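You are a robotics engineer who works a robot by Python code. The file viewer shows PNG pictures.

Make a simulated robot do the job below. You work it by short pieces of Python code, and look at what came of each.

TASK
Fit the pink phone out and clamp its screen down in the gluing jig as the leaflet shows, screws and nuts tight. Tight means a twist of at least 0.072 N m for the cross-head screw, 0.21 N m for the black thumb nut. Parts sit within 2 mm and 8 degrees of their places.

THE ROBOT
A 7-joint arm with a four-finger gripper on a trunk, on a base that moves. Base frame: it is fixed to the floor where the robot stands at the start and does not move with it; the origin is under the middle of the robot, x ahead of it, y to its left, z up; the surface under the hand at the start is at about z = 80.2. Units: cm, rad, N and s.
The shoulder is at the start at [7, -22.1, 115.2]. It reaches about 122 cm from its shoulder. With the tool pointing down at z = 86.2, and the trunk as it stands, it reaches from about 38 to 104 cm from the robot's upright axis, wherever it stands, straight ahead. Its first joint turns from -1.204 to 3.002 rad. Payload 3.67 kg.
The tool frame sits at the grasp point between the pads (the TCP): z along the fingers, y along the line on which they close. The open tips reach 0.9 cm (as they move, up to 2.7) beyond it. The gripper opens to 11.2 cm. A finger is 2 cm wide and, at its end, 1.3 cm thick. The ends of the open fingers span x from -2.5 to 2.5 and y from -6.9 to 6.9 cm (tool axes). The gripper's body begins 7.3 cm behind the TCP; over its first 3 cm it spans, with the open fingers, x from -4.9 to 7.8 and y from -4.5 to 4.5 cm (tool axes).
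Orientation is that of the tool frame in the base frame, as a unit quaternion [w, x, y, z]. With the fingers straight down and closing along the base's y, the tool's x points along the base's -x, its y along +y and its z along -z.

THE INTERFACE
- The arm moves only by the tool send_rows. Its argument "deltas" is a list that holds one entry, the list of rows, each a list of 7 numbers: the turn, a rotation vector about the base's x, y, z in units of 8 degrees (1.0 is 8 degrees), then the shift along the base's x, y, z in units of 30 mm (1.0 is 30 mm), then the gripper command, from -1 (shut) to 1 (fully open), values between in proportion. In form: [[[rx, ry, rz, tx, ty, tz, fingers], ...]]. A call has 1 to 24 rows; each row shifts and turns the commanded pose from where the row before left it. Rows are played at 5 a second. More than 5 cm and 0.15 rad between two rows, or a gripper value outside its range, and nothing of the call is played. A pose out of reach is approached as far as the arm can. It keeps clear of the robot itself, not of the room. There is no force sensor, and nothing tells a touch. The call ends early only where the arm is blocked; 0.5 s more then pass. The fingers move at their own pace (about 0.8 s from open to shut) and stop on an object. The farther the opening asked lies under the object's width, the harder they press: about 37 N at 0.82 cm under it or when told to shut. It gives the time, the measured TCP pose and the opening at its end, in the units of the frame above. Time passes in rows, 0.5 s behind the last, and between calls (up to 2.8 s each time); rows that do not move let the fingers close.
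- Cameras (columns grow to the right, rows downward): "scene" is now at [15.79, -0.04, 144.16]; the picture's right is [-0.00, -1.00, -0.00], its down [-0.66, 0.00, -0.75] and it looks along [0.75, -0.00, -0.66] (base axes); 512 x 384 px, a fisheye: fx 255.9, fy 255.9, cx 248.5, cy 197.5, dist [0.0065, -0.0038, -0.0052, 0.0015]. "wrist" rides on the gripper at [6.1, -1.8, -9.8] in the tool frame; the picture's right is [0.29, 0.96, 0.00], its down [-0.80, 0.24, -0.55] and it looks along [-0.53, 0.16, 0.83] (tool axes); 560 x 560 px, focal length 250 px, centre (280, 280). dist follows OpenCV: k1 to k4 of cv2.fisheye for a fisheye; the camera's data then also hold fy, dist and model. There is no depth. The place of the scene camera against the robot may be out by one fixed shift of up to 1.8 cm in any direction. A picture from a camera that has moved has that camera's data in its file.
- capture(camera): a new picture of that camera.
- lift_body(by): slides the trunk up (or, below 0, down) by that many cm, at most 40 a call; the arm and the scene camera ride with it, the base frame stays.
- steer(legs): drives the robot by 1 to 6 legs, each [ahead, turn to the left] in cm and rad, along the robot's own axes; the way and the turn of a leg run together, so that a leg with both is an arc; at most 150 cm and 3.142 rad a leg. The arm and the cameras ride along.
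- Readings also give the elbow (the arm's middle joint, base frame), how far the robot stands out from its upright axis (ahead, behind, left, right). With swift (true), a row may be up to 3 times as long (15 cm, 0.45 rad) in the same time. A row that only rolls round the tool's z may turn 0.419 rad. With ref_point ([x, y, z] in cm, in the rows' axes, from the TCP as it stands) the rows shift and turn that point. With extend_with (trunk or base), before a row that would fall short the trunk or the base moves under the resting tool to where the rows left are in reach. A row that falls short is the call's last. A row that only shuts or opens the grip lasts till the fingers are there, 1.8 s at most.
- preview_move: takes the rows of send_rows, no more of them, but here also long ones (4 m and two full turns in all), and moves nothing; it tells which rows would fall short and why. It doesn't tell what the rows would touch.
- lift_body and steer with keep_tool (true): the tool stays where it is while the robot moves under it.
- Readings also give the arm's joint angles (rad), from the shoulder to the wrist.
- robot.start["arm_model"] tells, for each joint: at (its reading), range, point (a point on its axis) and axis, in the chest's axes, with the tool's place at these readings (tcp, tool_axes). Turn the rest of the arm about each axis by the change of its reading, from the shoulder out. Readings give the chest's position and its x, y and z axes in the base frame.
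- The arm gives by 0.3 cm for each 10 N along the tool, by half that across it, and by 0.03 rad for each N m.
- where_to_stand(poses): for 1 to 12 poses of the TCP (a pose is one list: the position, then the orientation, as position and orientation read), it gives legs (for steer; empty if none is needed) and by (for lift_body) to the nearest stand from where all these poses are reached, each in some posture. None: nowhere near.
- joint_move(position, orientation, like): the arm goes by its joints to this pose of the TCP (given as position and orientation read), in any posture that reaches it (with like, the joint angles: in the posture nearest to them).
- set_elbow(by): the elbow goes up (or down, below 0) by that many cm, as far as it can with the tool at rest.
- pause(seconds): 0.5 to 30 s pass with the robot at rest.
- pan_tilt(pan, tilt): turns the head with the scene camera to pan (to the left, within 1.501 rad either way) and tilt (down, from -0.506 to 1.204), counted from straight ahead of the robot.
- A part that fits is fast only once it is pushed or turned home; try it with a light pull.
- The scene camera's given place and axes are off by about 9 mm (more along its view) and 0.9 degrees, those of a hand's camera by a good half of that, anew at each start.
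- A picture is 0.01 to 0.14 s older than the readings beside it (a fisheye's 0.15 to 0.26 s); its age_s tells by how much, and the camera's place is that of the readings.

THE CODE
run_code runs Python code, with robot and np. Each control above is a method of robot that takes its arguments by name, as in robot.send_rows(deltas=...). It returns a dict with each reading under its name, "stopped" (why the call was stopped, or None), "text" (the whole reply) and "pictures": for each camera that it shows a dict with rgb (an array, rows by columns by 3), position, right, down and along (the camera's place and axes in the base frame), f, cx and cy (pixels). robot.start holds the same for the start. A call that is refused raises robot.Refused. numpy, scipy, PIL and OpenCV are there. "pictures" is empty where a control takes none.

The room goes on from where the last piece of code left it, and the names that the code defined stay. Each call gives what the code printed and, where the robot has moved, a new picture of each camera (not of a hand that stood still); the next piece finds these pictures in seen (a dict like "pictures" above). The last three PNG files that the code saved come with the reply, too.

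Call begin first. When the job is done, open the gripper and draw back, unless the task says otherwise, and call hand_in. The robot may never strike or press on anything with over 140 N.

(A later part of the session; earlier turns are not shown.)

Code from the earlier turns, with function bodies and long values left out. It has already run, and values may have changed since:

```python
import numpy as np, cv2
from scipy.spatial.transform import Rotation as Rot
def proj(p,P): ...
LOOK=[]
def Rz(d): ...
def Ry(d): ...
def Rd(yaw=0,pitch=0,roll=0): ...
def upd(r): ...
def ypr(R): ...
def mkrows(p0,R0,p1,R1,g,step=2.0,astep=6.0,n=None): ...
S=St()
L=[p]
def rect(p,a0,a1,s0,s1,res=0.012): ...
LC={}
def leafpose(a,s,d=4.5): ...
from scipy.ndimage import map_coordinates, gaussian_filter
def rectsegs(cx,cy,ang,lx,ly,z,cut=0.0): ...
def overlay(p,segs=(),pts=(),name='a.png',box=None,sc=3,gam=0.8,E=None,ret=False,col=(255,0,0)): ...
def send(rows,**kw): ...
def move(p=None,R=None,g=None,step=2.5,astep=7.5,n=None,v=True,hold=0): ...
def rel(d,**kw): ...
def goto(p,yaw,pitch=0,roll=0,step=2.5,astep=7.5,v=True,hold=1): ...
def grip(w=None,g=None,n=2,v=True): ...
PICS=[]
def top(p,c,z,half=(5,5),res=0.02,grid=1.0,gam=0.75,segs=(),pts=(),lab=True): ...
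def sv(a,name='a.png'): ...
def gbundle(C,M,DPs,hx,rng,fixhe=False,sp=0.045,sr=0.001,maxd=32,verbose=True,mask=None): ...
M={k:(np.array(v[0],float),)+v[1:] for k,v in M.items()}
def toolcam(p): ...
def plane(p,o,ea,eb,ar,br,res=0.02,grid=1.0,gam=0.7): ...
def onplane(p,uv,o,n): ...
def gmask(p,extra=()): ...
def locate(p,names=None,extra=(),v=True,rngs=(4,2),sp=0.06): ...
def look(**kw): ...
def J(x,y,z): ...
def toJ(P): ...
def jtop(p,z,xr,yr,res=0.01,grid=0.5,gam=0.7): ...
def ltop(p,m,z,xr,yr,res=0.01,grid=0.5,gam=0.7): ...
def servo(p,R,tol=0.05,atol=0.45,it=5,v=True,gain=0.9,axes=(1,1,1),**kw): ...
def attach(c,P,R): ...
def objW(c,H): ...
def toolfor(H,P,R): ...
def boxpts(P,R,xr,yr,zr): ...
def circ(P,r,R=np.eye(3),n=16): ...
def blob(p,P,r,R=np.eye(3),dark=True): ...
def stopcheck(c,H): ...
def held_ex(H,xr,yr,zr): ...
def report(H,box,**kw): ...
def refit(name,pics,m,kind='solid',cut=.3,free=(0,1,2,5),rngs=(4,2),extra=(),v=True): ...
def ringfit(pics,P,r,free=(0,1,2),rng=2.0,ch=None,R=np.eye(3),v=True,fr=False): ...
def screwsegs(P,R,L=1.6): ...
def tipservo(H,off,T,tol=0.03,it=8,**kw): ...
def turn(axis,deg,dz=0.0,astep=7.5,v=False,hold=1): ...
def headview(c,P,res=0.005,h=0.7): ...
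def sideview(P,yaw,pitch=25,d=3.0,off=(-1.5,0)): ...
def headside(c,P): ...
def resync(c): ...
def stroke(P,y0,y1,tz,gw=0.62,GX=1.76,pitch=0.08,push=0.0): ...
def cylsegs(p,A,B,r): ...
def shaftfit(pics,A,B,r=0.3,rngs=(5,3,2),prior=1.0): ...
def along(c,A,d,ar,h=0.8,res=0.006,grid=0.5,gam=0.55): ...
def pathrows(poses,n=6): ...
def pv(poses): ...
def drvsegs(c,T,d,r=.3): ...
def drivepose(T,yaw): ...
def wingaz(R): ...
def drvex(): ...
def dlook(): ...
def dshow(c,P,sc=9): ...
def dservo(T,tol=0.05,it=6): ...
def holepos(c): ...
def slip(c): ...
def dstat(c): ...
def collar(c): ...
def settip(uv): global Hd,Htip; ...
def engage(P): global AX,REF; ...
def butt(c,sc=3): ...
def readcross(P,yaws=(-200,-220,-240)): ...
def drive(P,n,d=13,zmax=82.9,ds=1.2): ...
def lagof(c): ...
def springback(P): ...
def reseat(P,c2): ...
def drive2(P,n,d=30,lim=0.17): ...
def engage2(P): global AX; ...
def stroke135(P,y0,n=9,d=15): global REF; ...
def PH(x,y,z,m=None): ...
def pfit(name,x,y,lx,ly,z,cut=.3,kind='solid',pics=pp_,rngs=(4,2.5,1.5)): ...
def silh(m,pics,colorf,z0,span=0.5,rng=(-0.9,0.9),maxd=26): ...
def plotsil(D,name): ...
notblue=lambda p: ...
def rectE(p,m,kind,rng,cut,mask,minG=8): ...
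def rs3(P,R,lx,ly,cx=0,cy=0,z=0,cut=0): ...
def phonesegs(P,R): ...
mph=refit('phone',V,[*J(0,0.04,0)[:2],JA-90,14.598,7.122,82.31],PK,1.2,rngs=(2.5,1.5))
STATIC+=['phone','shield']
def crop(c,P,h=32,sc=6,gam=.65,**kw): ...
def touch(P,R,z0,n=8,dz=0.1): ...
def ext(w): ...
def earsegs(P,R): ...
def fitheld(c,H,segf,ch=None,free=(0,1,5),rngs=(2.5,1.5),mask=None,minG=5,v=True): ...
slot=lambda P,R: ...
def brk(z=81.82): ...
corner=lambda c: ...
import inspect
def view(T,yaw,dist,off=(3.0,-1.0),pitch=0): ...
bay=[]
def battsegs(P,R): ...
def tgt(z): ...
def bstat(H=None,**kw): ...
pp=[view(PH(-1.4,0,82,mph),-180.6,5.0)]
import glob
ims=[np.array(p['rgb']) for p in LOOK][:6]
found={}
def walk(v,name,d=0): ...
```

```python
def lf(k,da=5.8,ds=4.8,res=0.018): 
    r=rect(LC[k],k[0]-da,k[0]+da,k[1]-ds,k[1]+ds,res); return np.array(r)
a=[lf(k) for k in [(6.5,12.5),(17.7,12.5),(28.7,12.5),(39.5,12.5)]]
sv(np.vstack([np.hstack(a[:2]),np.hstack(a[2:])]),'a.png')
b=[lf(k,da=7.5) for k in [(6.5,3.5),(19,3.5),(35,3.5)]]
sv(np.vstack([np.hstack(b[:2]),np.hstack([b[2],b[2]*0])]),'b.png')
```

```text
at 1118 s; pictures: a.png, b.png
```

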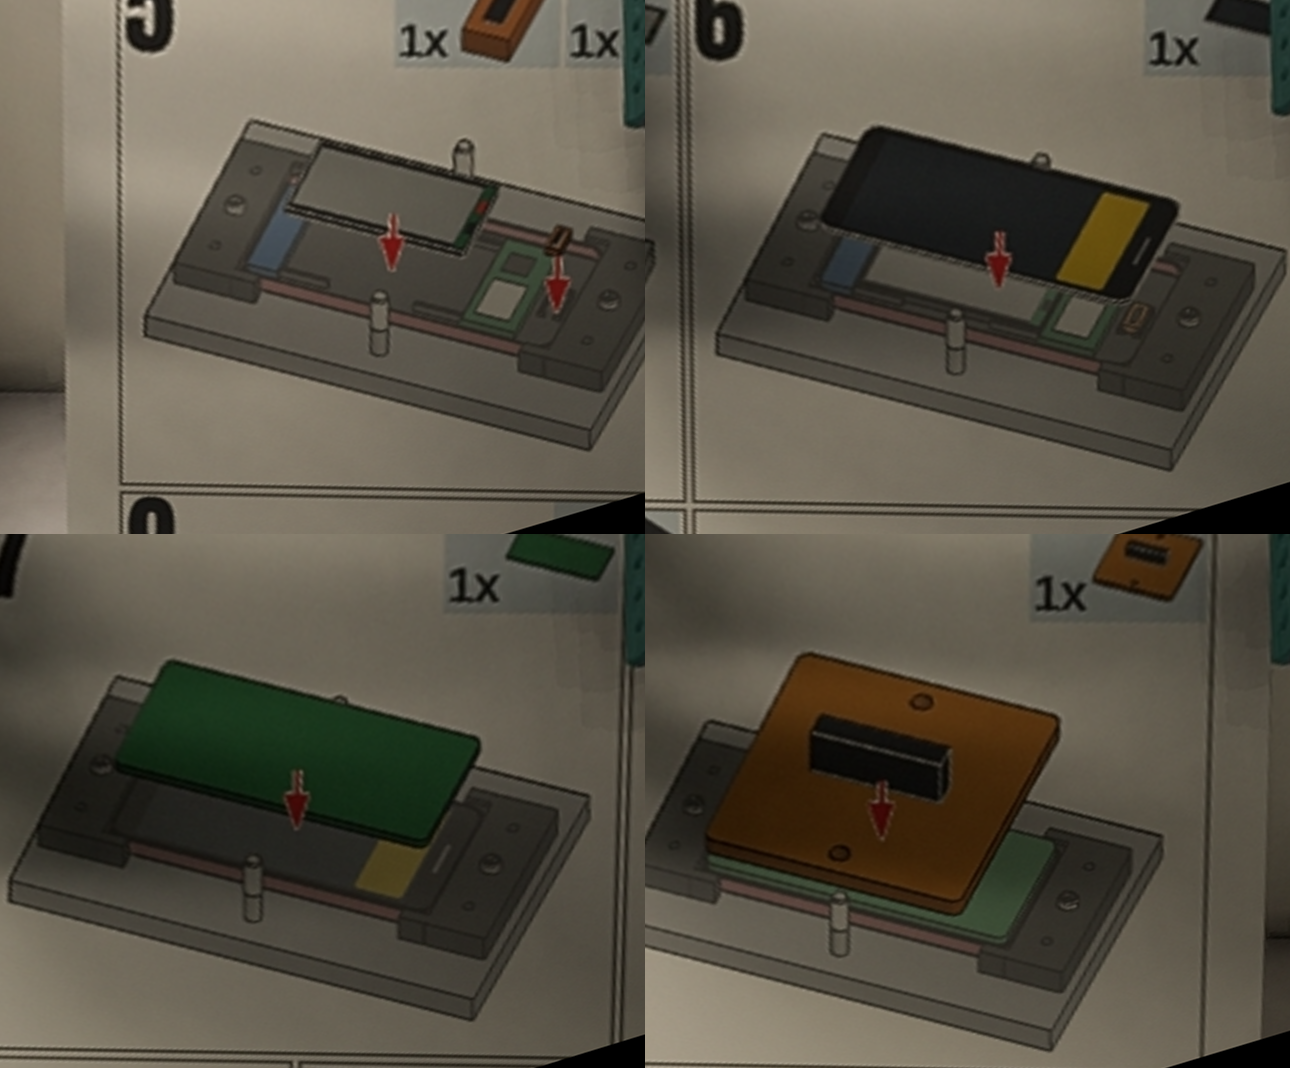

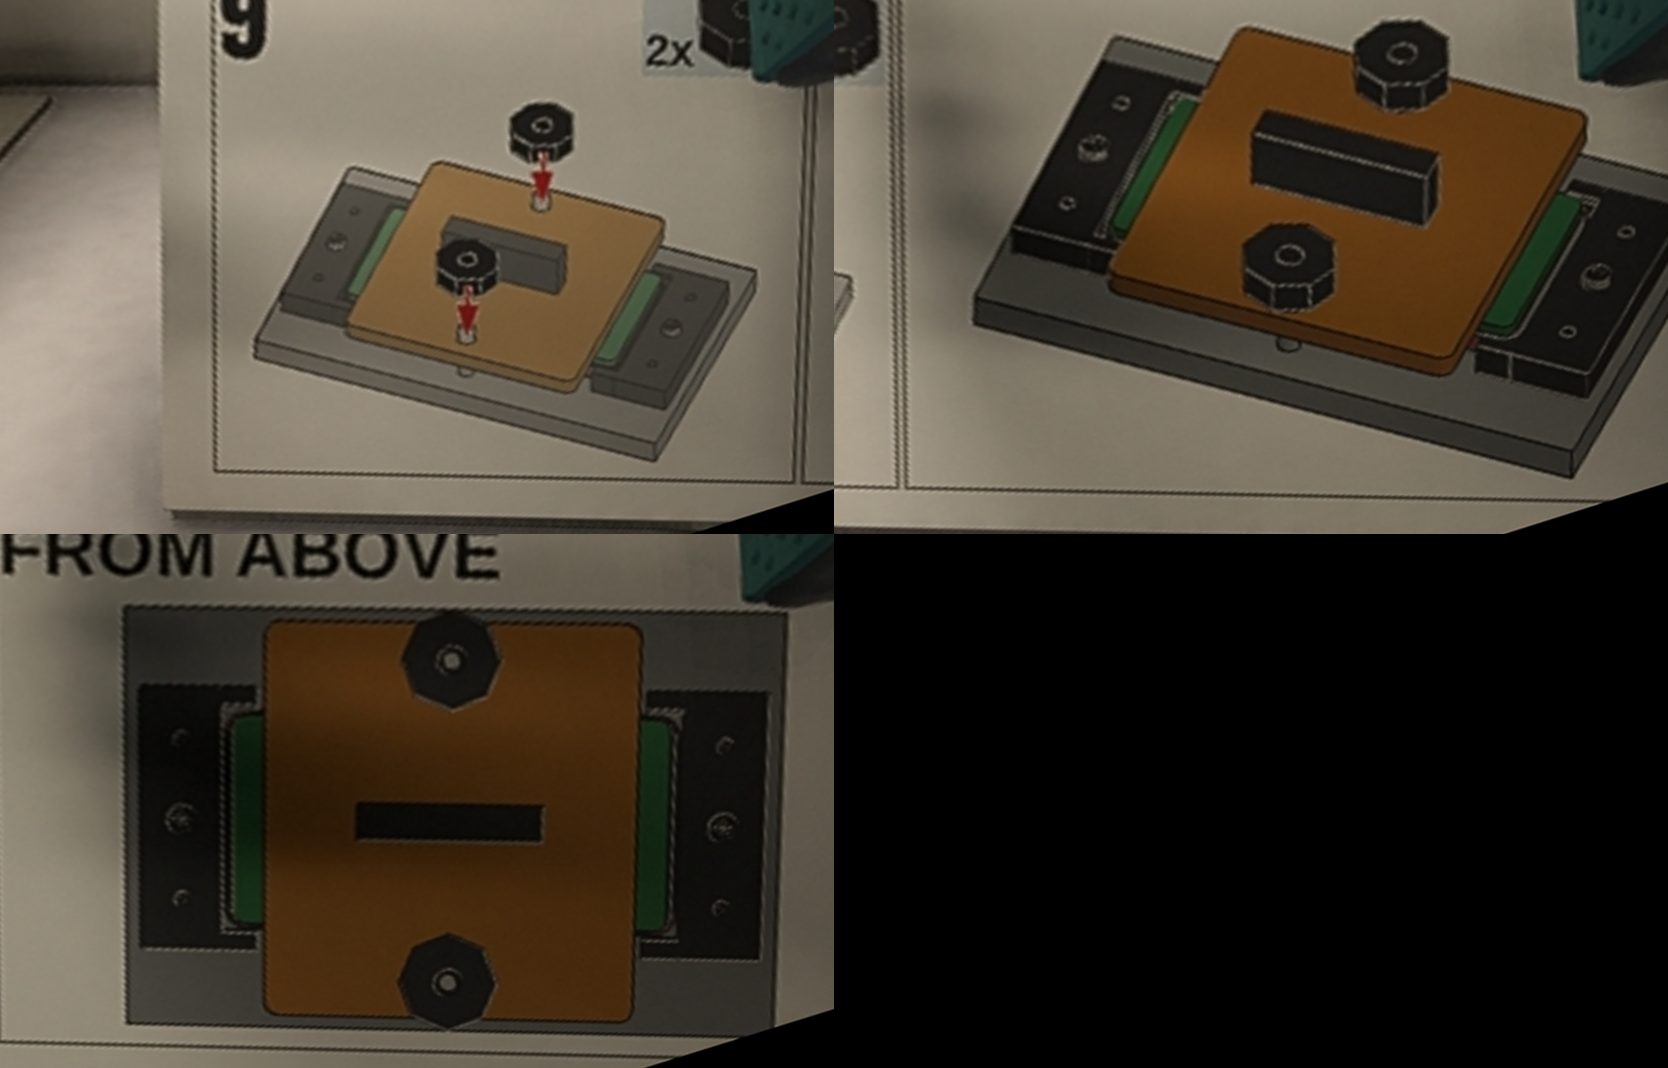

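```python
STATIC.append('blab')
ms=M['screen'][0].copy(); my=M['yellow'][0].copy()
goto([S.cp[0],S.cp[1],90],S.yaw,v=False,hold=0)
goto([46,-84,90],-60,v=False,hold=0)
sp_=[]
for T,yaw in [(PH(-3,0,81.2,ms),-0.6),(PH(-2,0,81.2,ms),-50),(PH(0,0,81.2,ms),-90),(PH(3,0,81.2,ms),-135),(PH(4,0,81.2,ms),-180.6),(PH(1,0,81.2,ms),-225),(PH(0,0,81.2,ms),-268)]:
    sp_.append(view(T,yaw,4.0)); 
print(S.q)
ims=[ltop(c,ms,81.19,(-7.8,7.8),(-4,4),res=0.015,grid=1) for c in (sp_[0],sp_[2],sp_[4])]
sv(np.vstack(ims),'a.png')
```

```text
loc 564 tp [ 50.268 -82.549  85.128] -cmd [ 0.011 -0.183 -0.072] [ 0.31  0.06 -0.14] -read [-0.04 -0.04  0.03] n 254 med 0.16 sd [0.004 0.004 0.005]
loc 565 tp [ 51.008 -85.172  85.066] -cmd [ 0.067 -0.172 -0.134] [ 0.17 -0.12 -0.35] -read [-0.06  0.05  0.02] n 351 med 0.11 sd [0.004 0.003 0.005]
loc 566 tp [ 51.302 -86.468  85.133] -cmd [ 0.055 -0.103 -0.067] [ 0.33 -0.18 -0.42] -read [-0.01  0.07 -0.  ] n 452 med 0.11 sd [0.004 0.003 0.004]
loc 567 tp [ 51.679 -86.336  85.098] -cmd [-0.153 -0.111 -0.102] [-0.07  0.05 -0.33] -read [-0.   -0.05  0.03] n 266 med 0.17 sd [0.004 0.004 0.008]
loc 568 tp [ 51.156 -84.54   85.098] -cmd [-0.08  -0.165 -0.102] [-0.03  0.21 -0.13] -read [-0.09 -0.03  0.01] n 396 med 0.14 sd [0.003 0.004 0.007]
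loc 569 tp [ 48.365 -82.184  85.062] -cmd [-0.053 -0.223 -0.138] [-0.03  0.18 -0.23] -read [-0.1   0.   -0.02] n 314 med 0.4 sd [0.003 0.004 0.006]
loc 570 tp [ 48.996 -80.538  85.148] -cmd [-0.147 -0.135 -0.052] [-0.01  0.35 -0.11] -read [-0.    0.01  0.01] n 270 med 0.31 sd [0.004 0.004 0.005]
[2.283 0.201 0.284 1.847 2.485 0.581 2.157]
at 1134 s; pictures: scene, wrist, a.png
```

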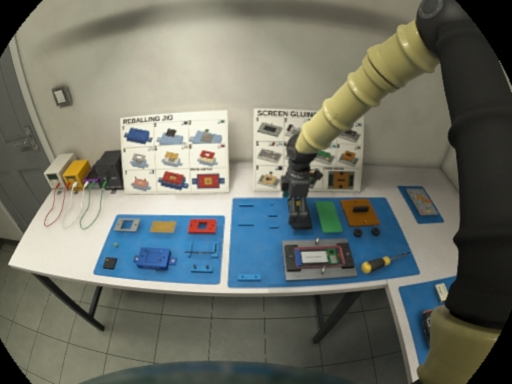

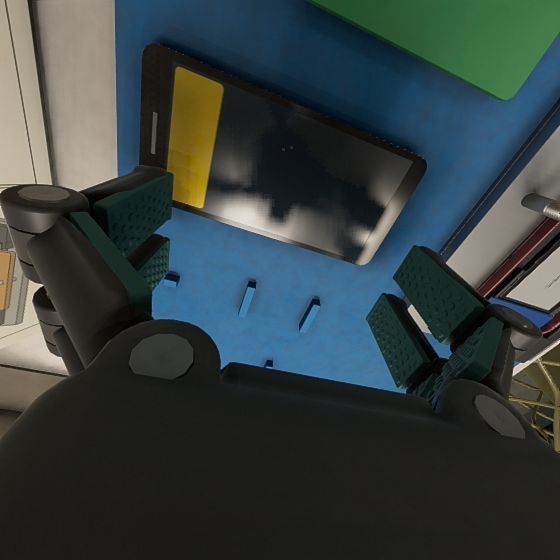

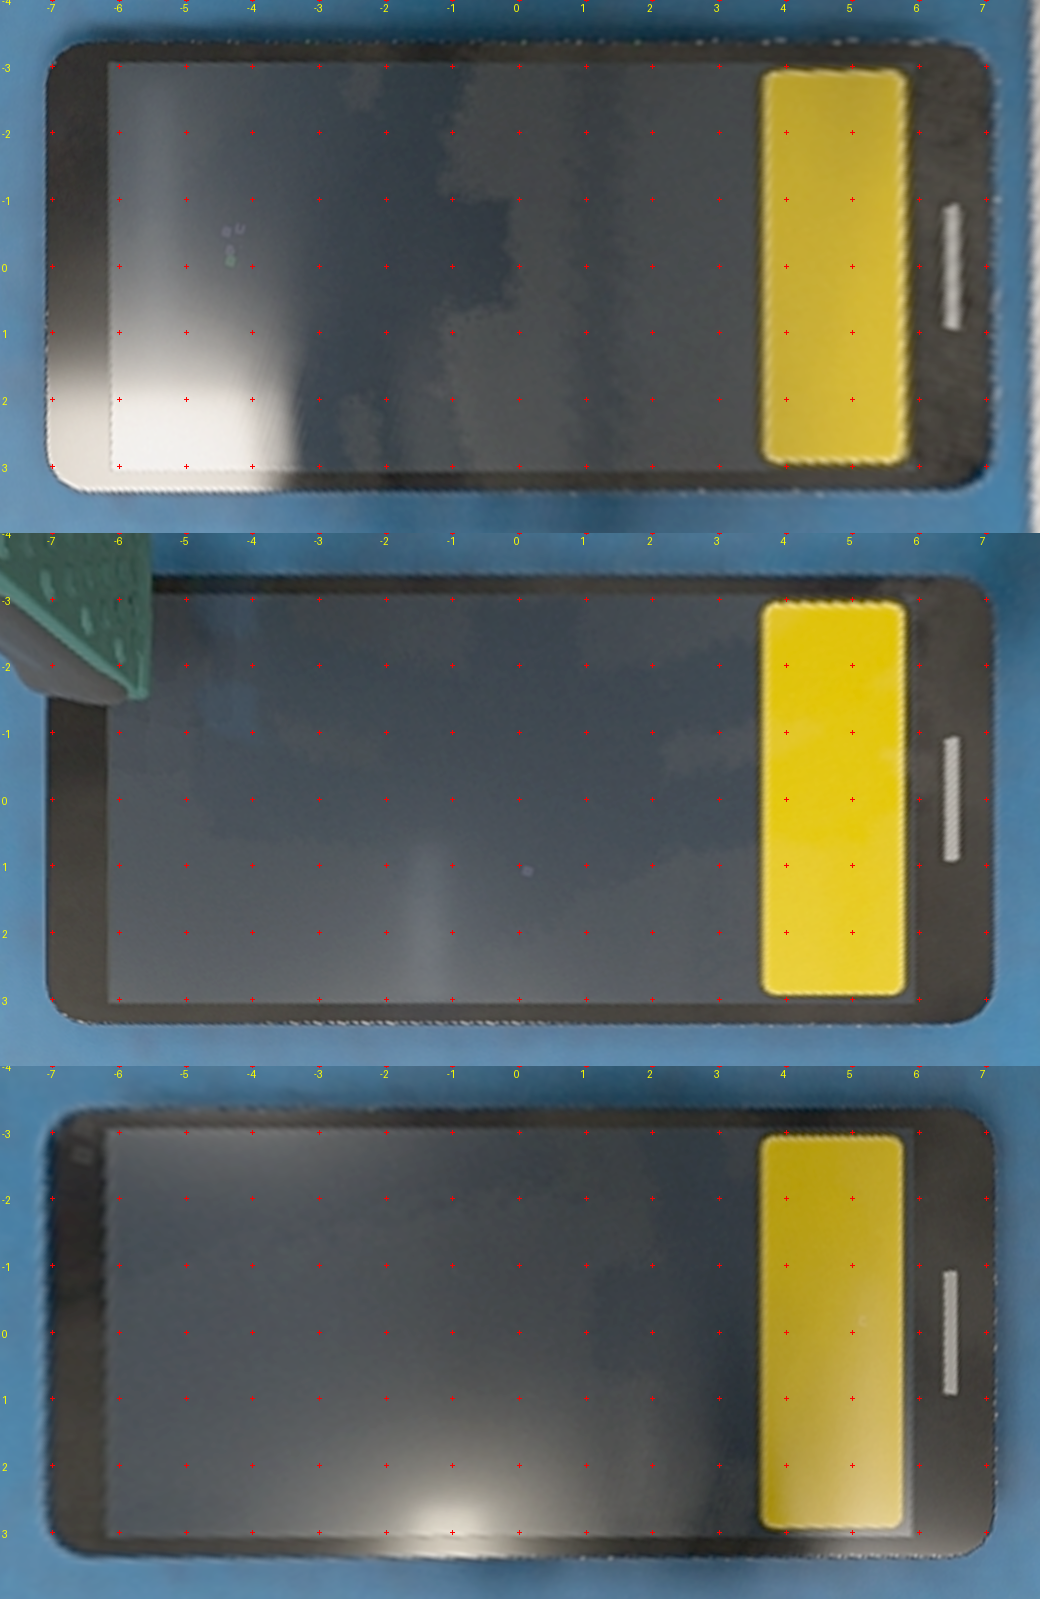

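```python
ms2=refit('screen',sp_,ms.copy(),'solid',1.0,free=(0,1,2,3,4,5),rngs=(2.5,1.5))
my2=refit('yellow',sp_,my.copy(),'flat',0.3,free=(0,1,2,3,4,5),rngs=(2.5,1.5))
md=np.r_[PH(-0.12,0,0,ms2)[:2],ms2[2],12.1,6.12,81.21]
md2=refit('disp',sp_,md,'flat',0.3,free=(0,1,2,3,4,5),rngs=(2.5,1.5))
loc=lambda m,m0: (Rz(-m0[2])@np.r_[m[:2]-m0[:2],0])[:2].round(3)
print(ms2,my2,md2,loc(my2,ms2),loc(md2,ms2))
# rim profiles
def prof(c,m,z,axis,pos,rng,res=0.005):
    t=np.arange(rng[0],rng[1],res); out=[]
    for s in np.linspace(*pos,25):
        Pl=np.c_[t,np.full_like(t,s),np.full_like(t,z)] if axis==0 else np.c_[np.full_like(t,s),t,np.full_like(t,z)]
        W_=Pl@Rz(m[2]).T+np.r_[m[:2],0]; u=proj(c,W_)
        out.append([map_coordinates(c['rgb'][:,:,k].astype(float),[u[:,1],u[:,0]],order=1) for k in range(3)])
    return t,np.mean(out,0)
allv=bay+pp
rows=[]
for c in allv:
    print(np.round(Rz(-mph[2])@(c['position']-np.r_[mph[:2],0]),1))
ims=[]
for c in allv:
    ims.append(np.hstack([ltop(c,mph,82.33,(-7.6,-6.6),(-1,1),res=0.006,grid=0.2),ltop(c,mph,82.33,(6.6,7.6),(-1,1),res=0.006,grid=0.2),np.rot90(ltop(c,mph,82.33,(-1,1),(-3.9,-2.9),res=0.006,grid=0.2)),np.rot90(ltop(c,mph,82.33,(-1,1),(2.9,3.9),res=0.006,grid=0.2))]))
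sv(np.vstack([np.hstack(ims[i:i+2]) for i in (0,2,4)]),'a.png')
```

```text
screen jig xy z [18.475  3.499 81.175] ang 0.01 size [14.246  6.755] sd [0.001 0.001 0.016 0.004 0.003 0.005] n 1265 med 0.19
yellow jig xy z [23.16   3.494 81.228] ang 0.02 size [2.112 5.87 ] sd [0.001 0.002 0.044 0.002 0.005 0.005] n 567 med 0.1
disp jig xy z [18.338  3.497 81.218] ang 0.04 size [12.074  6.118] sd [0.002 0.001 0.017 0.004 0.003 0.006] n 1028 med 0.18
[ 50.24813889 -83.36703462  -0.60841886  14.245968     6.75505255
  81.17525355] [ 54.93289111 -83.42248332  -0.6006989    2.11193975   5.87041406
  81.22769571] [ 50.1108629  -83.36721577  -0.57919078  12.07402835   6.1177439
  81.21842825] [ 4.685 -0.006] [-0.137 -0.002]
[-2.4  2.7 97. ]
[-0.1  2.7 97. ]
[-4.   1.2 97.1]
[-2.4  2.8 97. ]
[-3.9  1.1 97. ]
[-3.9 -1.1 97. ]
at 1134 s; pictures: a.png
```

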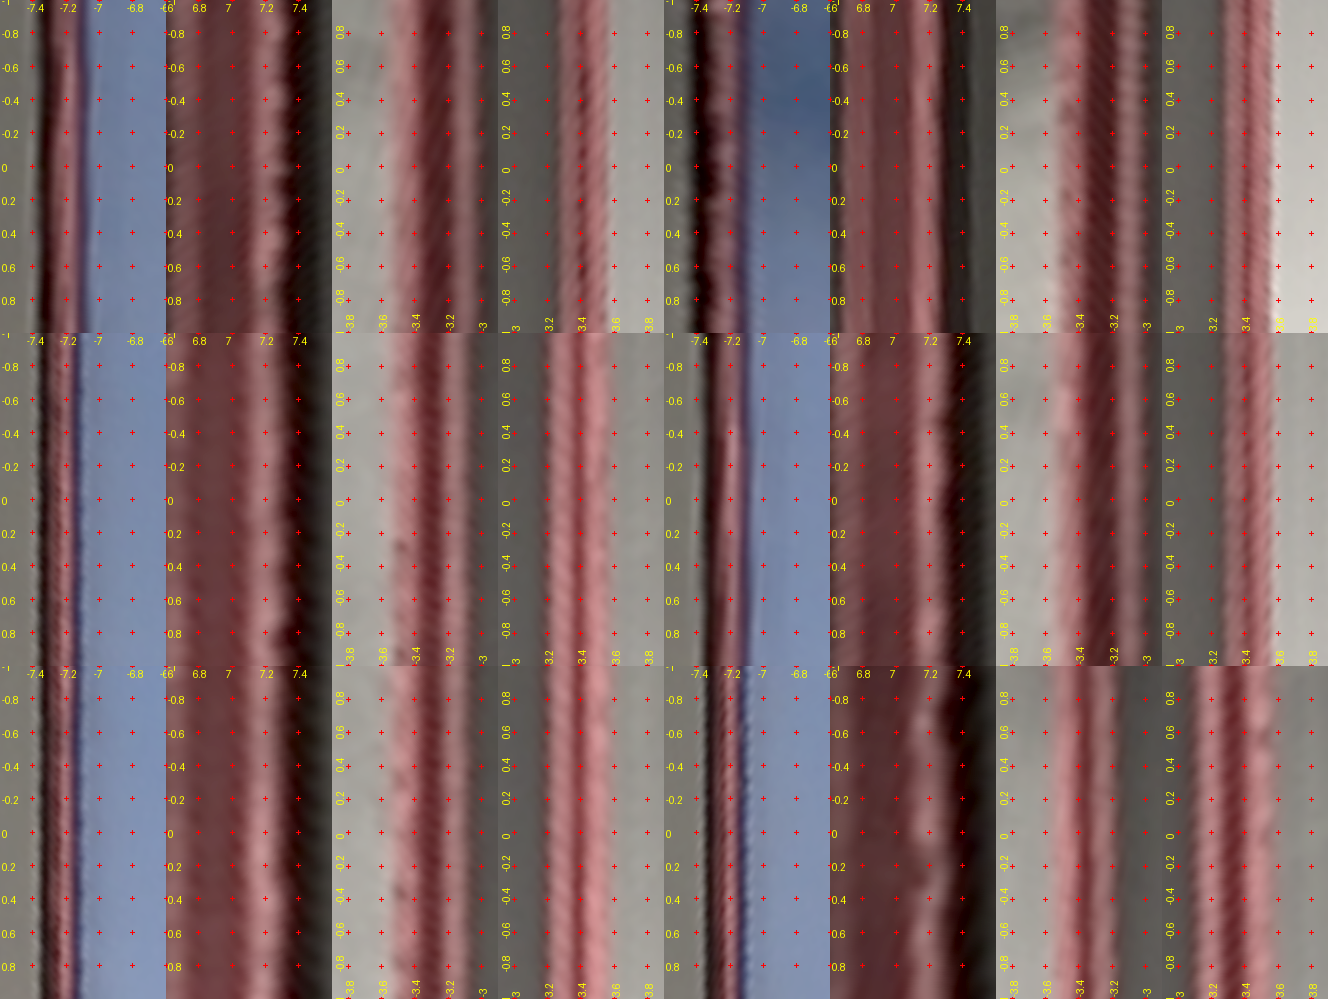

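```python
ms=ms2.copy(); ms[2]=-0.60
yaw=-180+ms[2]
goto([S.cp[0],S.cp[1],87],S.yaw,v=False,hold=0)
T=PH(3.3,0,81.21-0.42+2.395,ms)
goto([T[0],T[1],86],yaw,v=False,hold=0); grip(7.7,n=2,v=False)
goto(T+[0,0,1.2],yaw,v=False,hold=1)
c=look(); off=c['tp']-S.cp
move(T-off+[0,0,0.4],step=1,hold=0,v=False); move(T-off,n=1,hold=1,v=False)
c0=servo(T,Rd(yaw),tol=0.06,it=4)
print(ypr(c0['tR']))
STATIC.remove('screen'); STATIC.remove('yellow')
def scrsegs(P,R): return np.concatenate([rs3(P,R,2.112,5.87,4.685,-0.004,0.015,0.3),rs3(P,R,12.074,6.118,-0.137,0,0.005,0.3)[[0,1,2,3]]])
Hs=attach(c0,np.array([ms[0],ms[1],81.21]),Rz(ms[2]))
Hs0=fitheld(c0,Hs,scrsegs,free=(0,1,5))
sbox=((-7.3,7.3),(-3.5,3.5),(-0.3,0.1))
sv(overlay(c0,segs=scrsegs(*objW(c0,Hs0)),ret=True,sc=2),'a.png')
```

```text
loc 571 tp [ 53.338 -83.5    84.418] -cmd [-0.21  -0.098  0.033] [-0.29  0.14 -0.21] -read [-0.    0.02  0.05] n 166 med 0.08 sd [0.005 0.004 0.01 ]
 servo 0 err [-0.132 -0.022 -0.025] [ 0.24 -0.3   0.19] true-cmd [-0.08 -0.08  0.06]
 servo 1 err [-0.037  0.03   0.033] [ 0.2  -0.19  0.15] true-cmd [-0.05 -0.11  0.02]
[179.24936239   0.18454727   0.20080992]
held shift [-0.003 -0.002  0.   ] [ 0.    0.   -0.03] 280 0.12
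at 1141 s; pictures: scene, wrist, a.png
```

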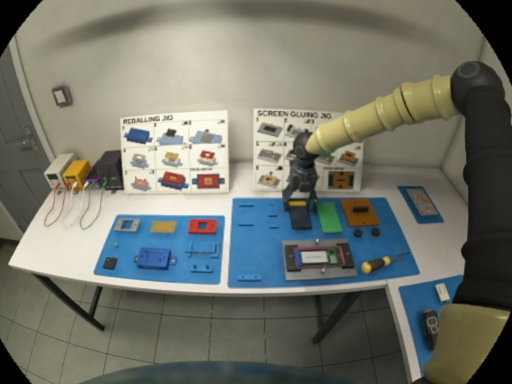

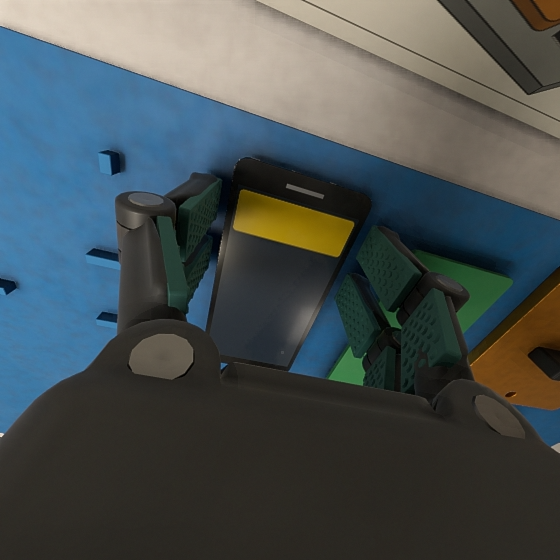

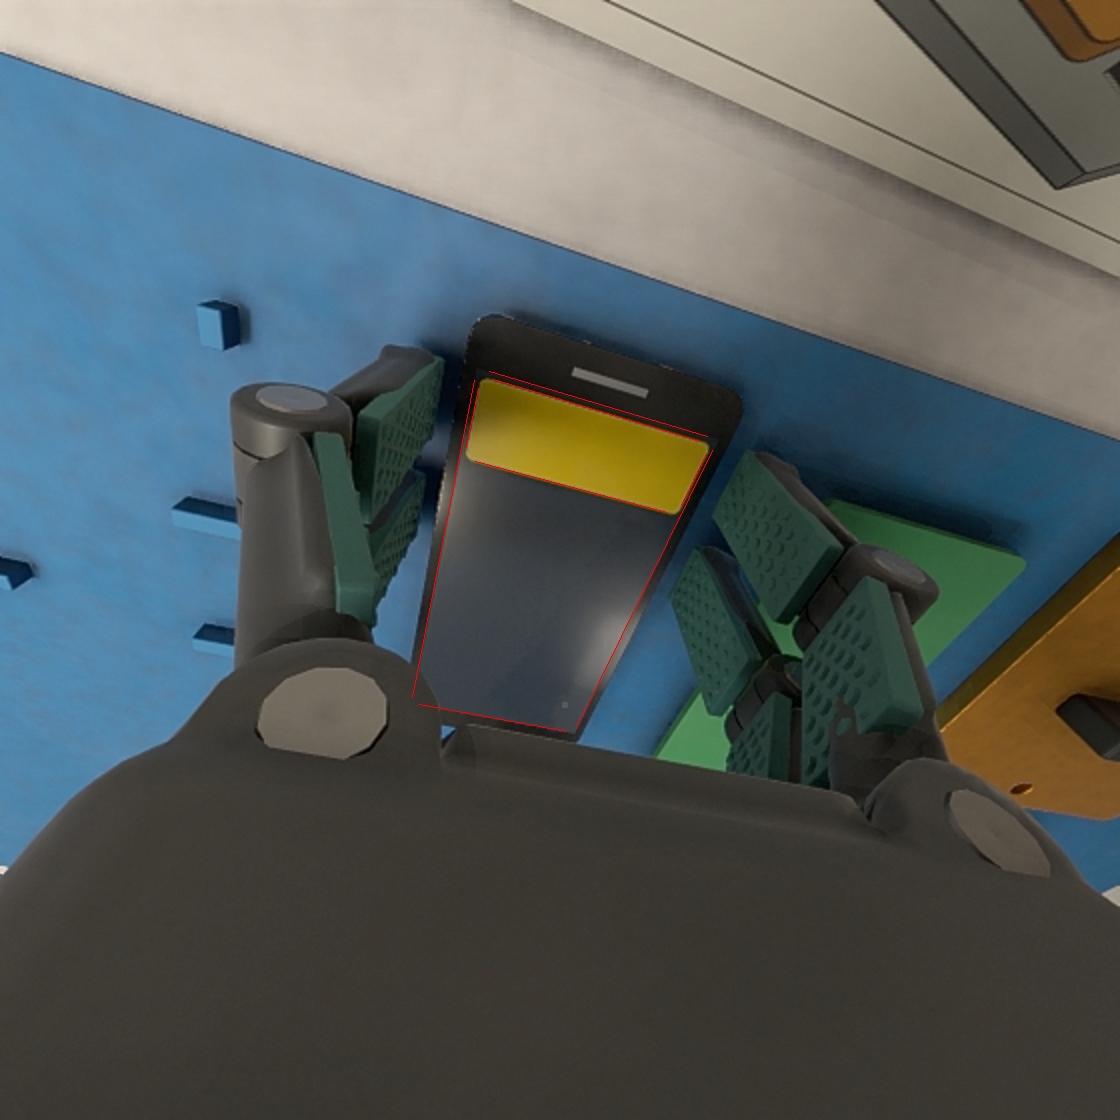

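```python
grip(6.5,n=3)
c1=look(extra=held_ex(Hs0,*sbox))
Hs1=fitheld(c1,Hs0,scrsegs,free=(0,1,2,3,4,5))
rel([0,0,0.5],n=2,hold=1)
c2=look(extra=held_ex(Hs0,*sbox))
Hs2=fitheld(c2,Hs1,scrsegs,free=(0,1,2,3,4,5))
print(Hs0[0],Hs1[0],Hs2[0],ext(S.w))
for H in (Hs0,Hs1,Hs2): print(Rot.from_matrix(H[1]).as_euler('ZYX',degrees=True).round(2), H[0]+H[1]@[3.3,0,0])
sv(np.hstack([overlay(cc,segs=scrsegs(*objW(cc,HH)),box=(170,140,420,390),sc=3,ret=True) for cc,HH in ((c1,Hs1),(c2,Hs2))]),'a.png')
```

```text
t 1142.4 cmd [ 53.64 -83.32  83.13] [179.4  -0.    0. ] dev [ 0.03 -0.18  0.14] [-0.18 -0.3  -0.3 ] w 6.79 q [2.11 0.46 0.55 1.73 2.07 0.82 0.83]
loc 574 tp [ 53.598 -83.487  83.228] -cmd [-0.041 -0.164  0.098] [-0.2  -0.38 -0.29] -read [-0. -0.  0.] n 4 med 0.04 sd [0.03  0.025 0.021]
held shift [-0.002 -0.004 -0.032] [-0.7   0.67 -0.52] 280 0.11
t 1143.1 cmd [ 53.64 -83.32  83.63] [179.4  -0.    0. ] dev [-0.15 -0.23  0.14] [-0.18 -0.3  -0.3 ] w 6.79 q [2.11 0.46 0.55 1.73 2.07 0.83 0.83]
loc 575 tp [ 53.505 -83.467  83.79 ] -cmd [-0.134 -0.144  0.16 ] [-0.16 -0.31 -0.23] -read [ 0.    0.01 -0.01] n 4 med 0.29 sd [0.03 0.03 0.03]
held shift [-0.  0. -0.] [-0.02  0.01  0.  ] 279 0.11
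[-3.33367824 -0.02554615  1.95310205] [-3.33565774 -0.02137449  1.98507393] [-3.33602192 -0.02147341  1.9852431 ] 2.3965199999999998
[-1.200e-01  1.800e-01 -1.798e+02] [-0.0337021  -0.0321781   1.94244962]
[  0.4   -0.48 179.49] [-3.58555298e-02  1.80083777e-03  2.01279129e+00]
[  0.4   -0.49 179.48] [-3.62233886e-02  1.49469401e-03  2.01356438e+00]
at 1143 s; pictures: scene, wrist, a.png
```

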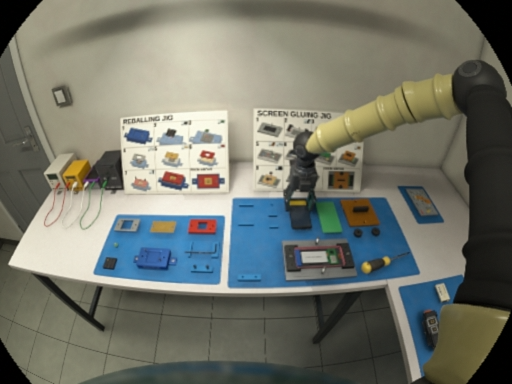

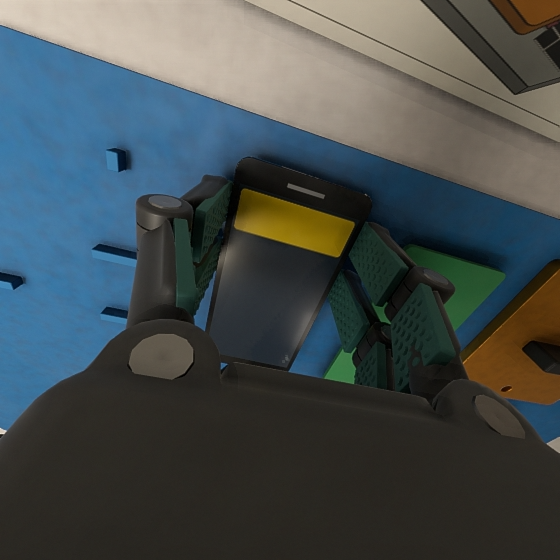

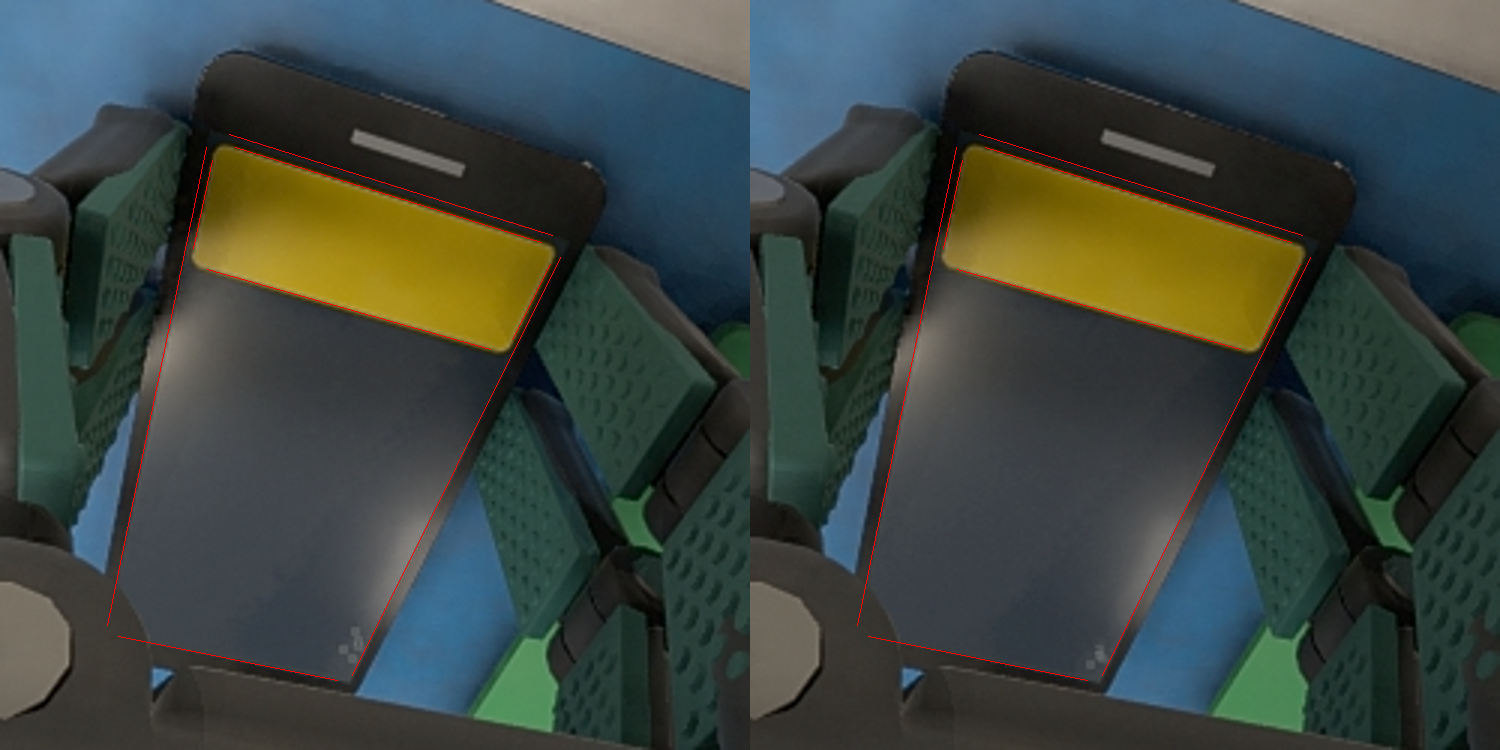

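```python
Hs=Hs2
rel([0,0,6.5],step=1.5,v=False)
def scrT(zf,th=2.3,dx=0,dy=0,dyaw=0):
    R=Rz(mph[2]+dyaw)@Ry(-th); P=PH(-7.11+dx,0.01+dy,zf,mph)-R@np.array([-7.11,0,-0.21]); return toolfor(Hs,P,R)
print((Ry(-2.3)@[1,0,0]).round(3))
p,R=scrT(83.6); print(p,ypr(R))
goto([p[0],p[1],90.1],-270.6,v=False,step=2,astep=6,hold=0)
print(S.q)
move(p,R,step=1.2,hold=1)
for n in ['jigpad','shield','blab']:
    if n in STATIC: STATIC.remove(n)
def tol_(P): return Rz(-mph[2])@(np.asarray(P)-np.r_[mph[:2],0])
def sstat(fit=True):
    c=look(v=False,extra=held_ex(Hs,*sbox))
    H=fitheld(c,Hs,scrsegs,free=(0,1,2,3,4,5),v=False) if fit else Hs
    P,R=objW(c,H); f=tol_(P+R@[-7.11,0,-0.21]); n=tol_(P+R@[7.11,0,-0.21]); tip=c['tp']+c['tR']@[-2.5,0,2.396]
    d=(Rot.from_matrix(Hs[1].T@H[1]).as_rotvec(degrees=True)).round(2)
    print('far',(f-[-7.11,0,0]).round(3).tolist(),'near',(n-[7.11,0,0]).round(3).tolist(),'ang',Rot.from_matrix(Rz(-mph[2])@R).as_euler('ZYX',degrees=True).round(2),'tip',tip[2].round(2),'t-c',(c['tp']-S.cp).round(2),'slip',(H[0]-Hs[0]).round(2),d)
    return c,f-[-7.11,0,0],n-[7.11,0,0],H
c,f,n,H=sstat()
sv(overlay(c,segs=np.concatenate([scrsegs(*objW(c,H)),rectsegs(*mph)]),ret=True,sc=2),'a.png')
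```

```text
[0.999 0.    0.04 ]
[ 31.69330958 -89.84191552  86.24047306] [89.76696207 -2.79528813 -0.50439995]
[2.585 0.311 0.082 2.286 2.32  0.424 2.265]
t 1150.0 cmd [ 31.69 -89.84  86.24] [89.8 -2.8 -0.5] dev [ 0.01 -0.11  0.12] [-0.01  0.35 -0.38] w 6.79 q [2.5  0.2  0.05 2.28 2.28 0.32 2.33]
far [0.081, 0.066, 83.662] near [0.07, -0.023, 84.21] ang [-0.36 -2.21 -0.59] tip 83.79 t-c [ 0.01 -0.09  0.06] slip [-0.01  0.01  0.01] [-0.16 -0.    0.08]
at 1150 s; pictures: scene, wrist, a.png
```

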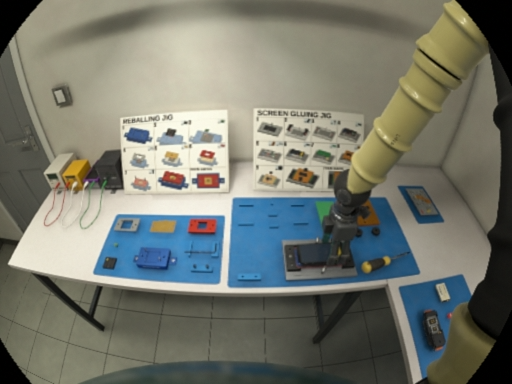

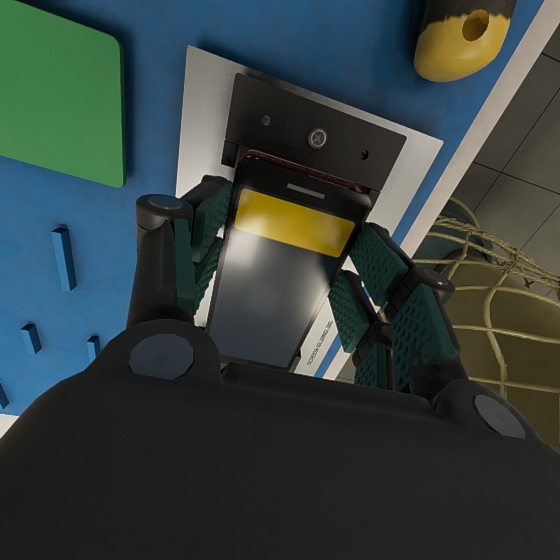

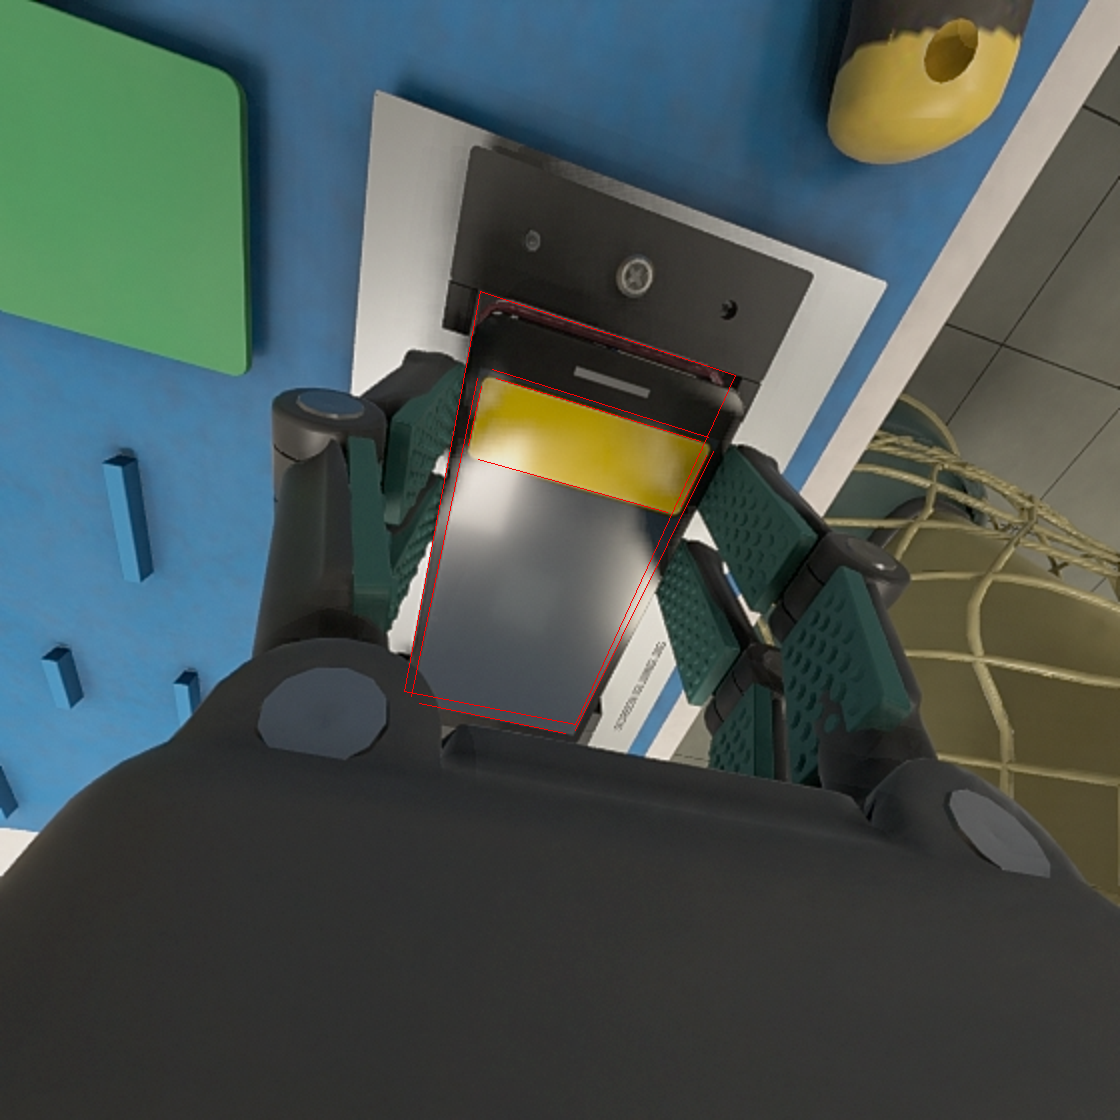

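```python
upd(robot.set_elbow(by=-8)); print(S.q)
def sfix(zf,th=2.3,dx=0,dy=0,gain=0.8,agn=0.8,last=None,bump=True):
    c,f,n,H=last
    P,R=objW(c,H)
    Rt=Rz(mph[2])@Ry(-th); Pt=PH(-7.11+dx,0.01+dy,zf,mph)-Rt@np.array([-7.11,0,-0.21])
    pt,Rtt=toolfor(H,Pt,Rt)
    e=pt-c['tp']; w=Rot.from_matrix(Rtt@c['tR'].T).as_rotvec()
    p1=S.cp+gain*e; R1=Rot.from_rotvec(agn*w).as_matrix()@S.cR
    if bump and np.linalg.norm(e)<0.15: send(mkrows(S.cp,S.cR,p1+[0,0,0.17],R1,S.g,n=1))
    move(p1,R1,step=0.5,hold=1,v=False)
    return sstat()
L1=sstat()
L1=sfix(82.9,dx=0.03,gain=1,last=L1)
L1=sfix(82.5,dx=0.03,gain=1,last=L1)
for k in range(4):
    L1=sfix(82.45,dx=0.03,last=L1,agn=0.6)
c=L1[0]
sv(overlay(c,segs=np.concatenate([scrsegs(*objW(c,L1[3])),rectsegs(*mph)]),ret=True,box=(170,100,430,390),sc=4),'a.png')
```

```text
[2.433 0.572 0.283 2.279 1.792 0.681 2.71 ]
far [0.255, 0.089, 83.677] near [0.245, 0.001, 84.199] ang [-0.36 -2.1  -0.59] tip 83.79 t-c [ 0.03 -0.27  0.06] slip [-0.01  0.01  0.02] [-0.21  0.01  0.1 ]
far [-0.089, -0.095, 82.865] near [-0.105, -0.066, 83.54] ang [ 0.12 -2.72 -0.04] tip 83.06 t-c [-0.05 -0.13  0.1 ] slip [-0.01  0.    0.01] [-0.16  0.02  0.08]
far [0.119, -0.049, 82.47] near [0.11, -0.032, 82.98] ang [ 0.07 -2.05  0.34] tip 82.58 t-c [-0.11 -0.23  0.02] slip [-0.01  0.01  0.01] [-0.15  0.02  0.08]
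far [-0.008, -0.036, 82.543] near [-0.018, -0.01, 83.076] ang [ 0.1  -2.15 -0.16] tip 82.66 t-c [-0.12 -0.18  0.1 ] slip [-0.01  0.01  0.02] [-0.14  0.02  0.08]
far [-0.05, 0.017, 82.433] near [-0.06, 0.041, 82.972] ang [ 0.1  -2.18 -0.18] tip 82.56 t-c [-0.08 -0.11  0.04] slip [-0.01  0.01  0.01] [-0.18  0.01  0.09]
far [0.079, 0.063, 82.383] near [0.065, 0.009, 83.005] ang [-0.22 -2.51  0.1 ] tip 82.55 t-c [-0.08 -0.17  0.02] slip [-0.01  0.01  0.01] [-0.17  0.02  0.09]
far [0.056, 0.032, 82.428] near [0.043, -0.021, 83.05] ang [-0.22 -2.5   0.09] tip 82.6 t-c [-0.1  -0.18  0.04] slip [-0.01  0.01  0.02] [-0.18  0.02  0.1 ]
at 1158 s; pictures: scene, wrist, a.png
```

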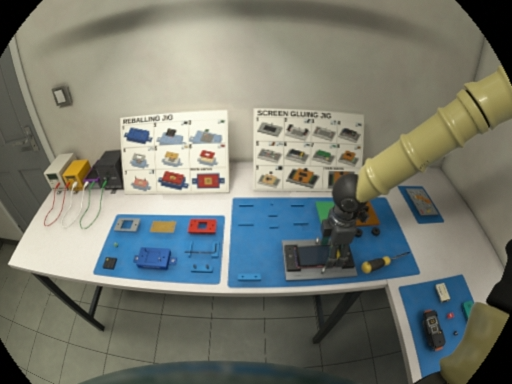

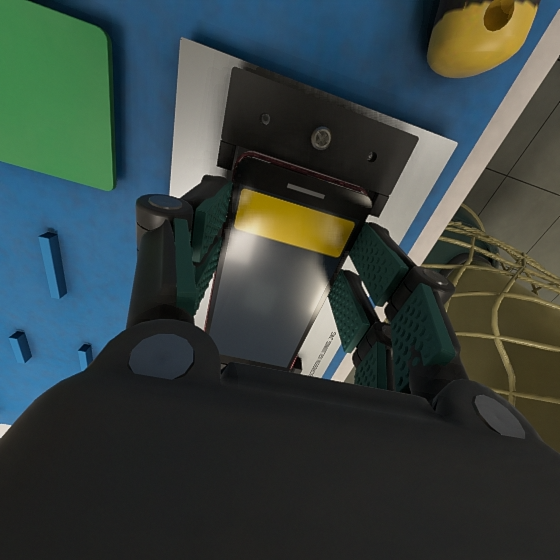

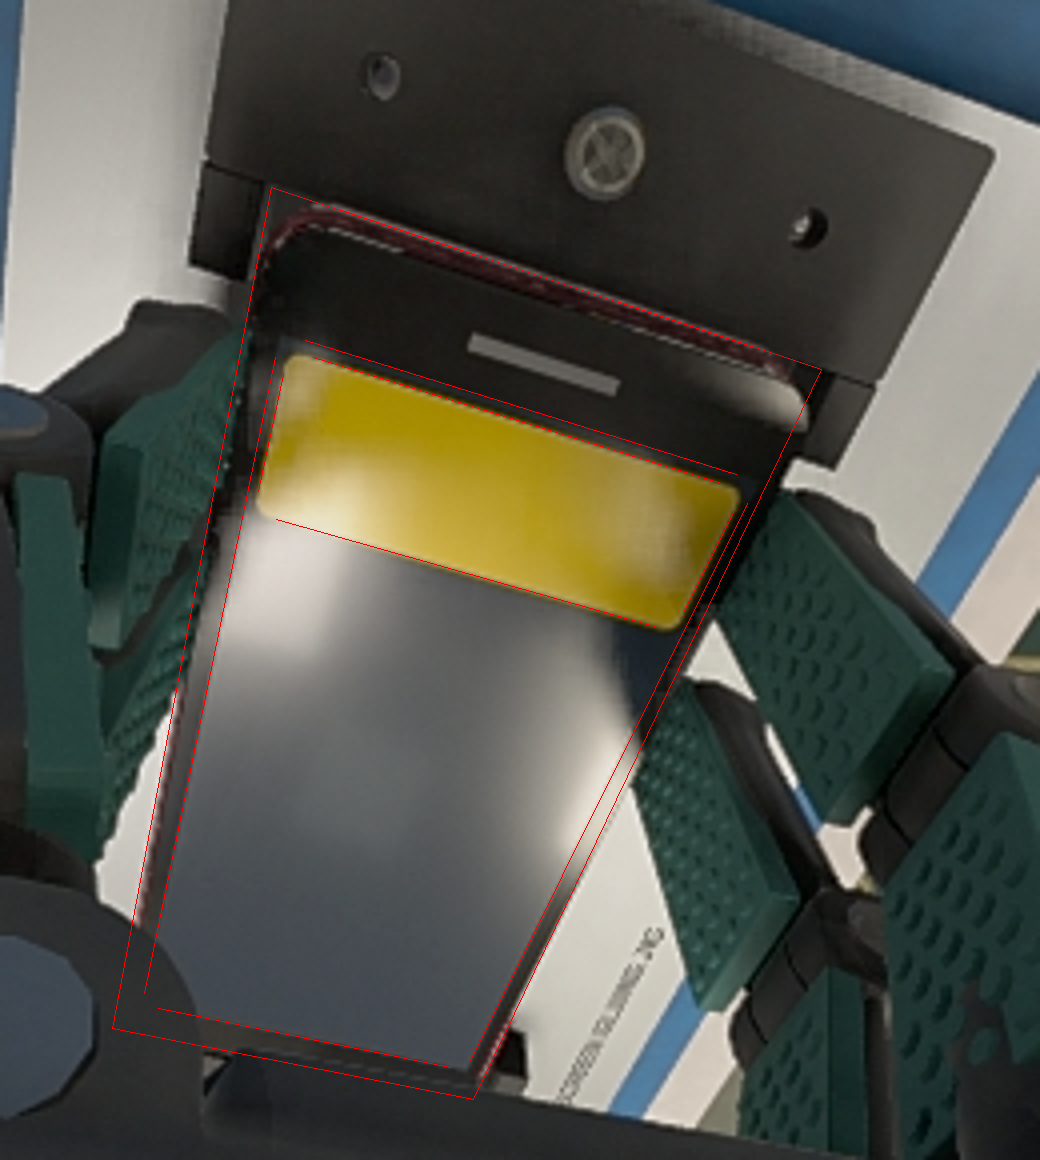

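```python
def sshift(last,zf,dx=0.0,dy=0.0,gain=0.8,wf=0.6,bump=0.0):
    c,f,n,H=last
    e=np.array([dx-f[0],0.01+dy-(wf*f[1]+(1-wf)*n[1]),zf-f[2]]); e[:2]*=gain
    p1=S.cp+Rz(mph[2])@e
    if bump: send(mkrows(S.cp,S.cR,p1+[0,0,bump],S.cR,S.g,n=1))
    move(p1,n=1,hold=1,v=False); return sstat()
L1=sshift(L1,82.22,dx=0.06,wf=0.8)
print(L1[0]['id'])
c=L1[0]
sv(overlay(c,ret=True,box=(170,100,430,390),sc=4),'a.png')
```

```text
far [0.02, 0.058, 82.272] near [0.007, 0.0, 82.872] ang [-0.23 -2.42  0.12] tip 82.43 t-c [-0.07 -0.14  0.08] slip [-0.01  0.01  0.02] [-0.16  0.02  0.1 ]
584
at 1159 s; pictures: scene, wrist, a.png
```

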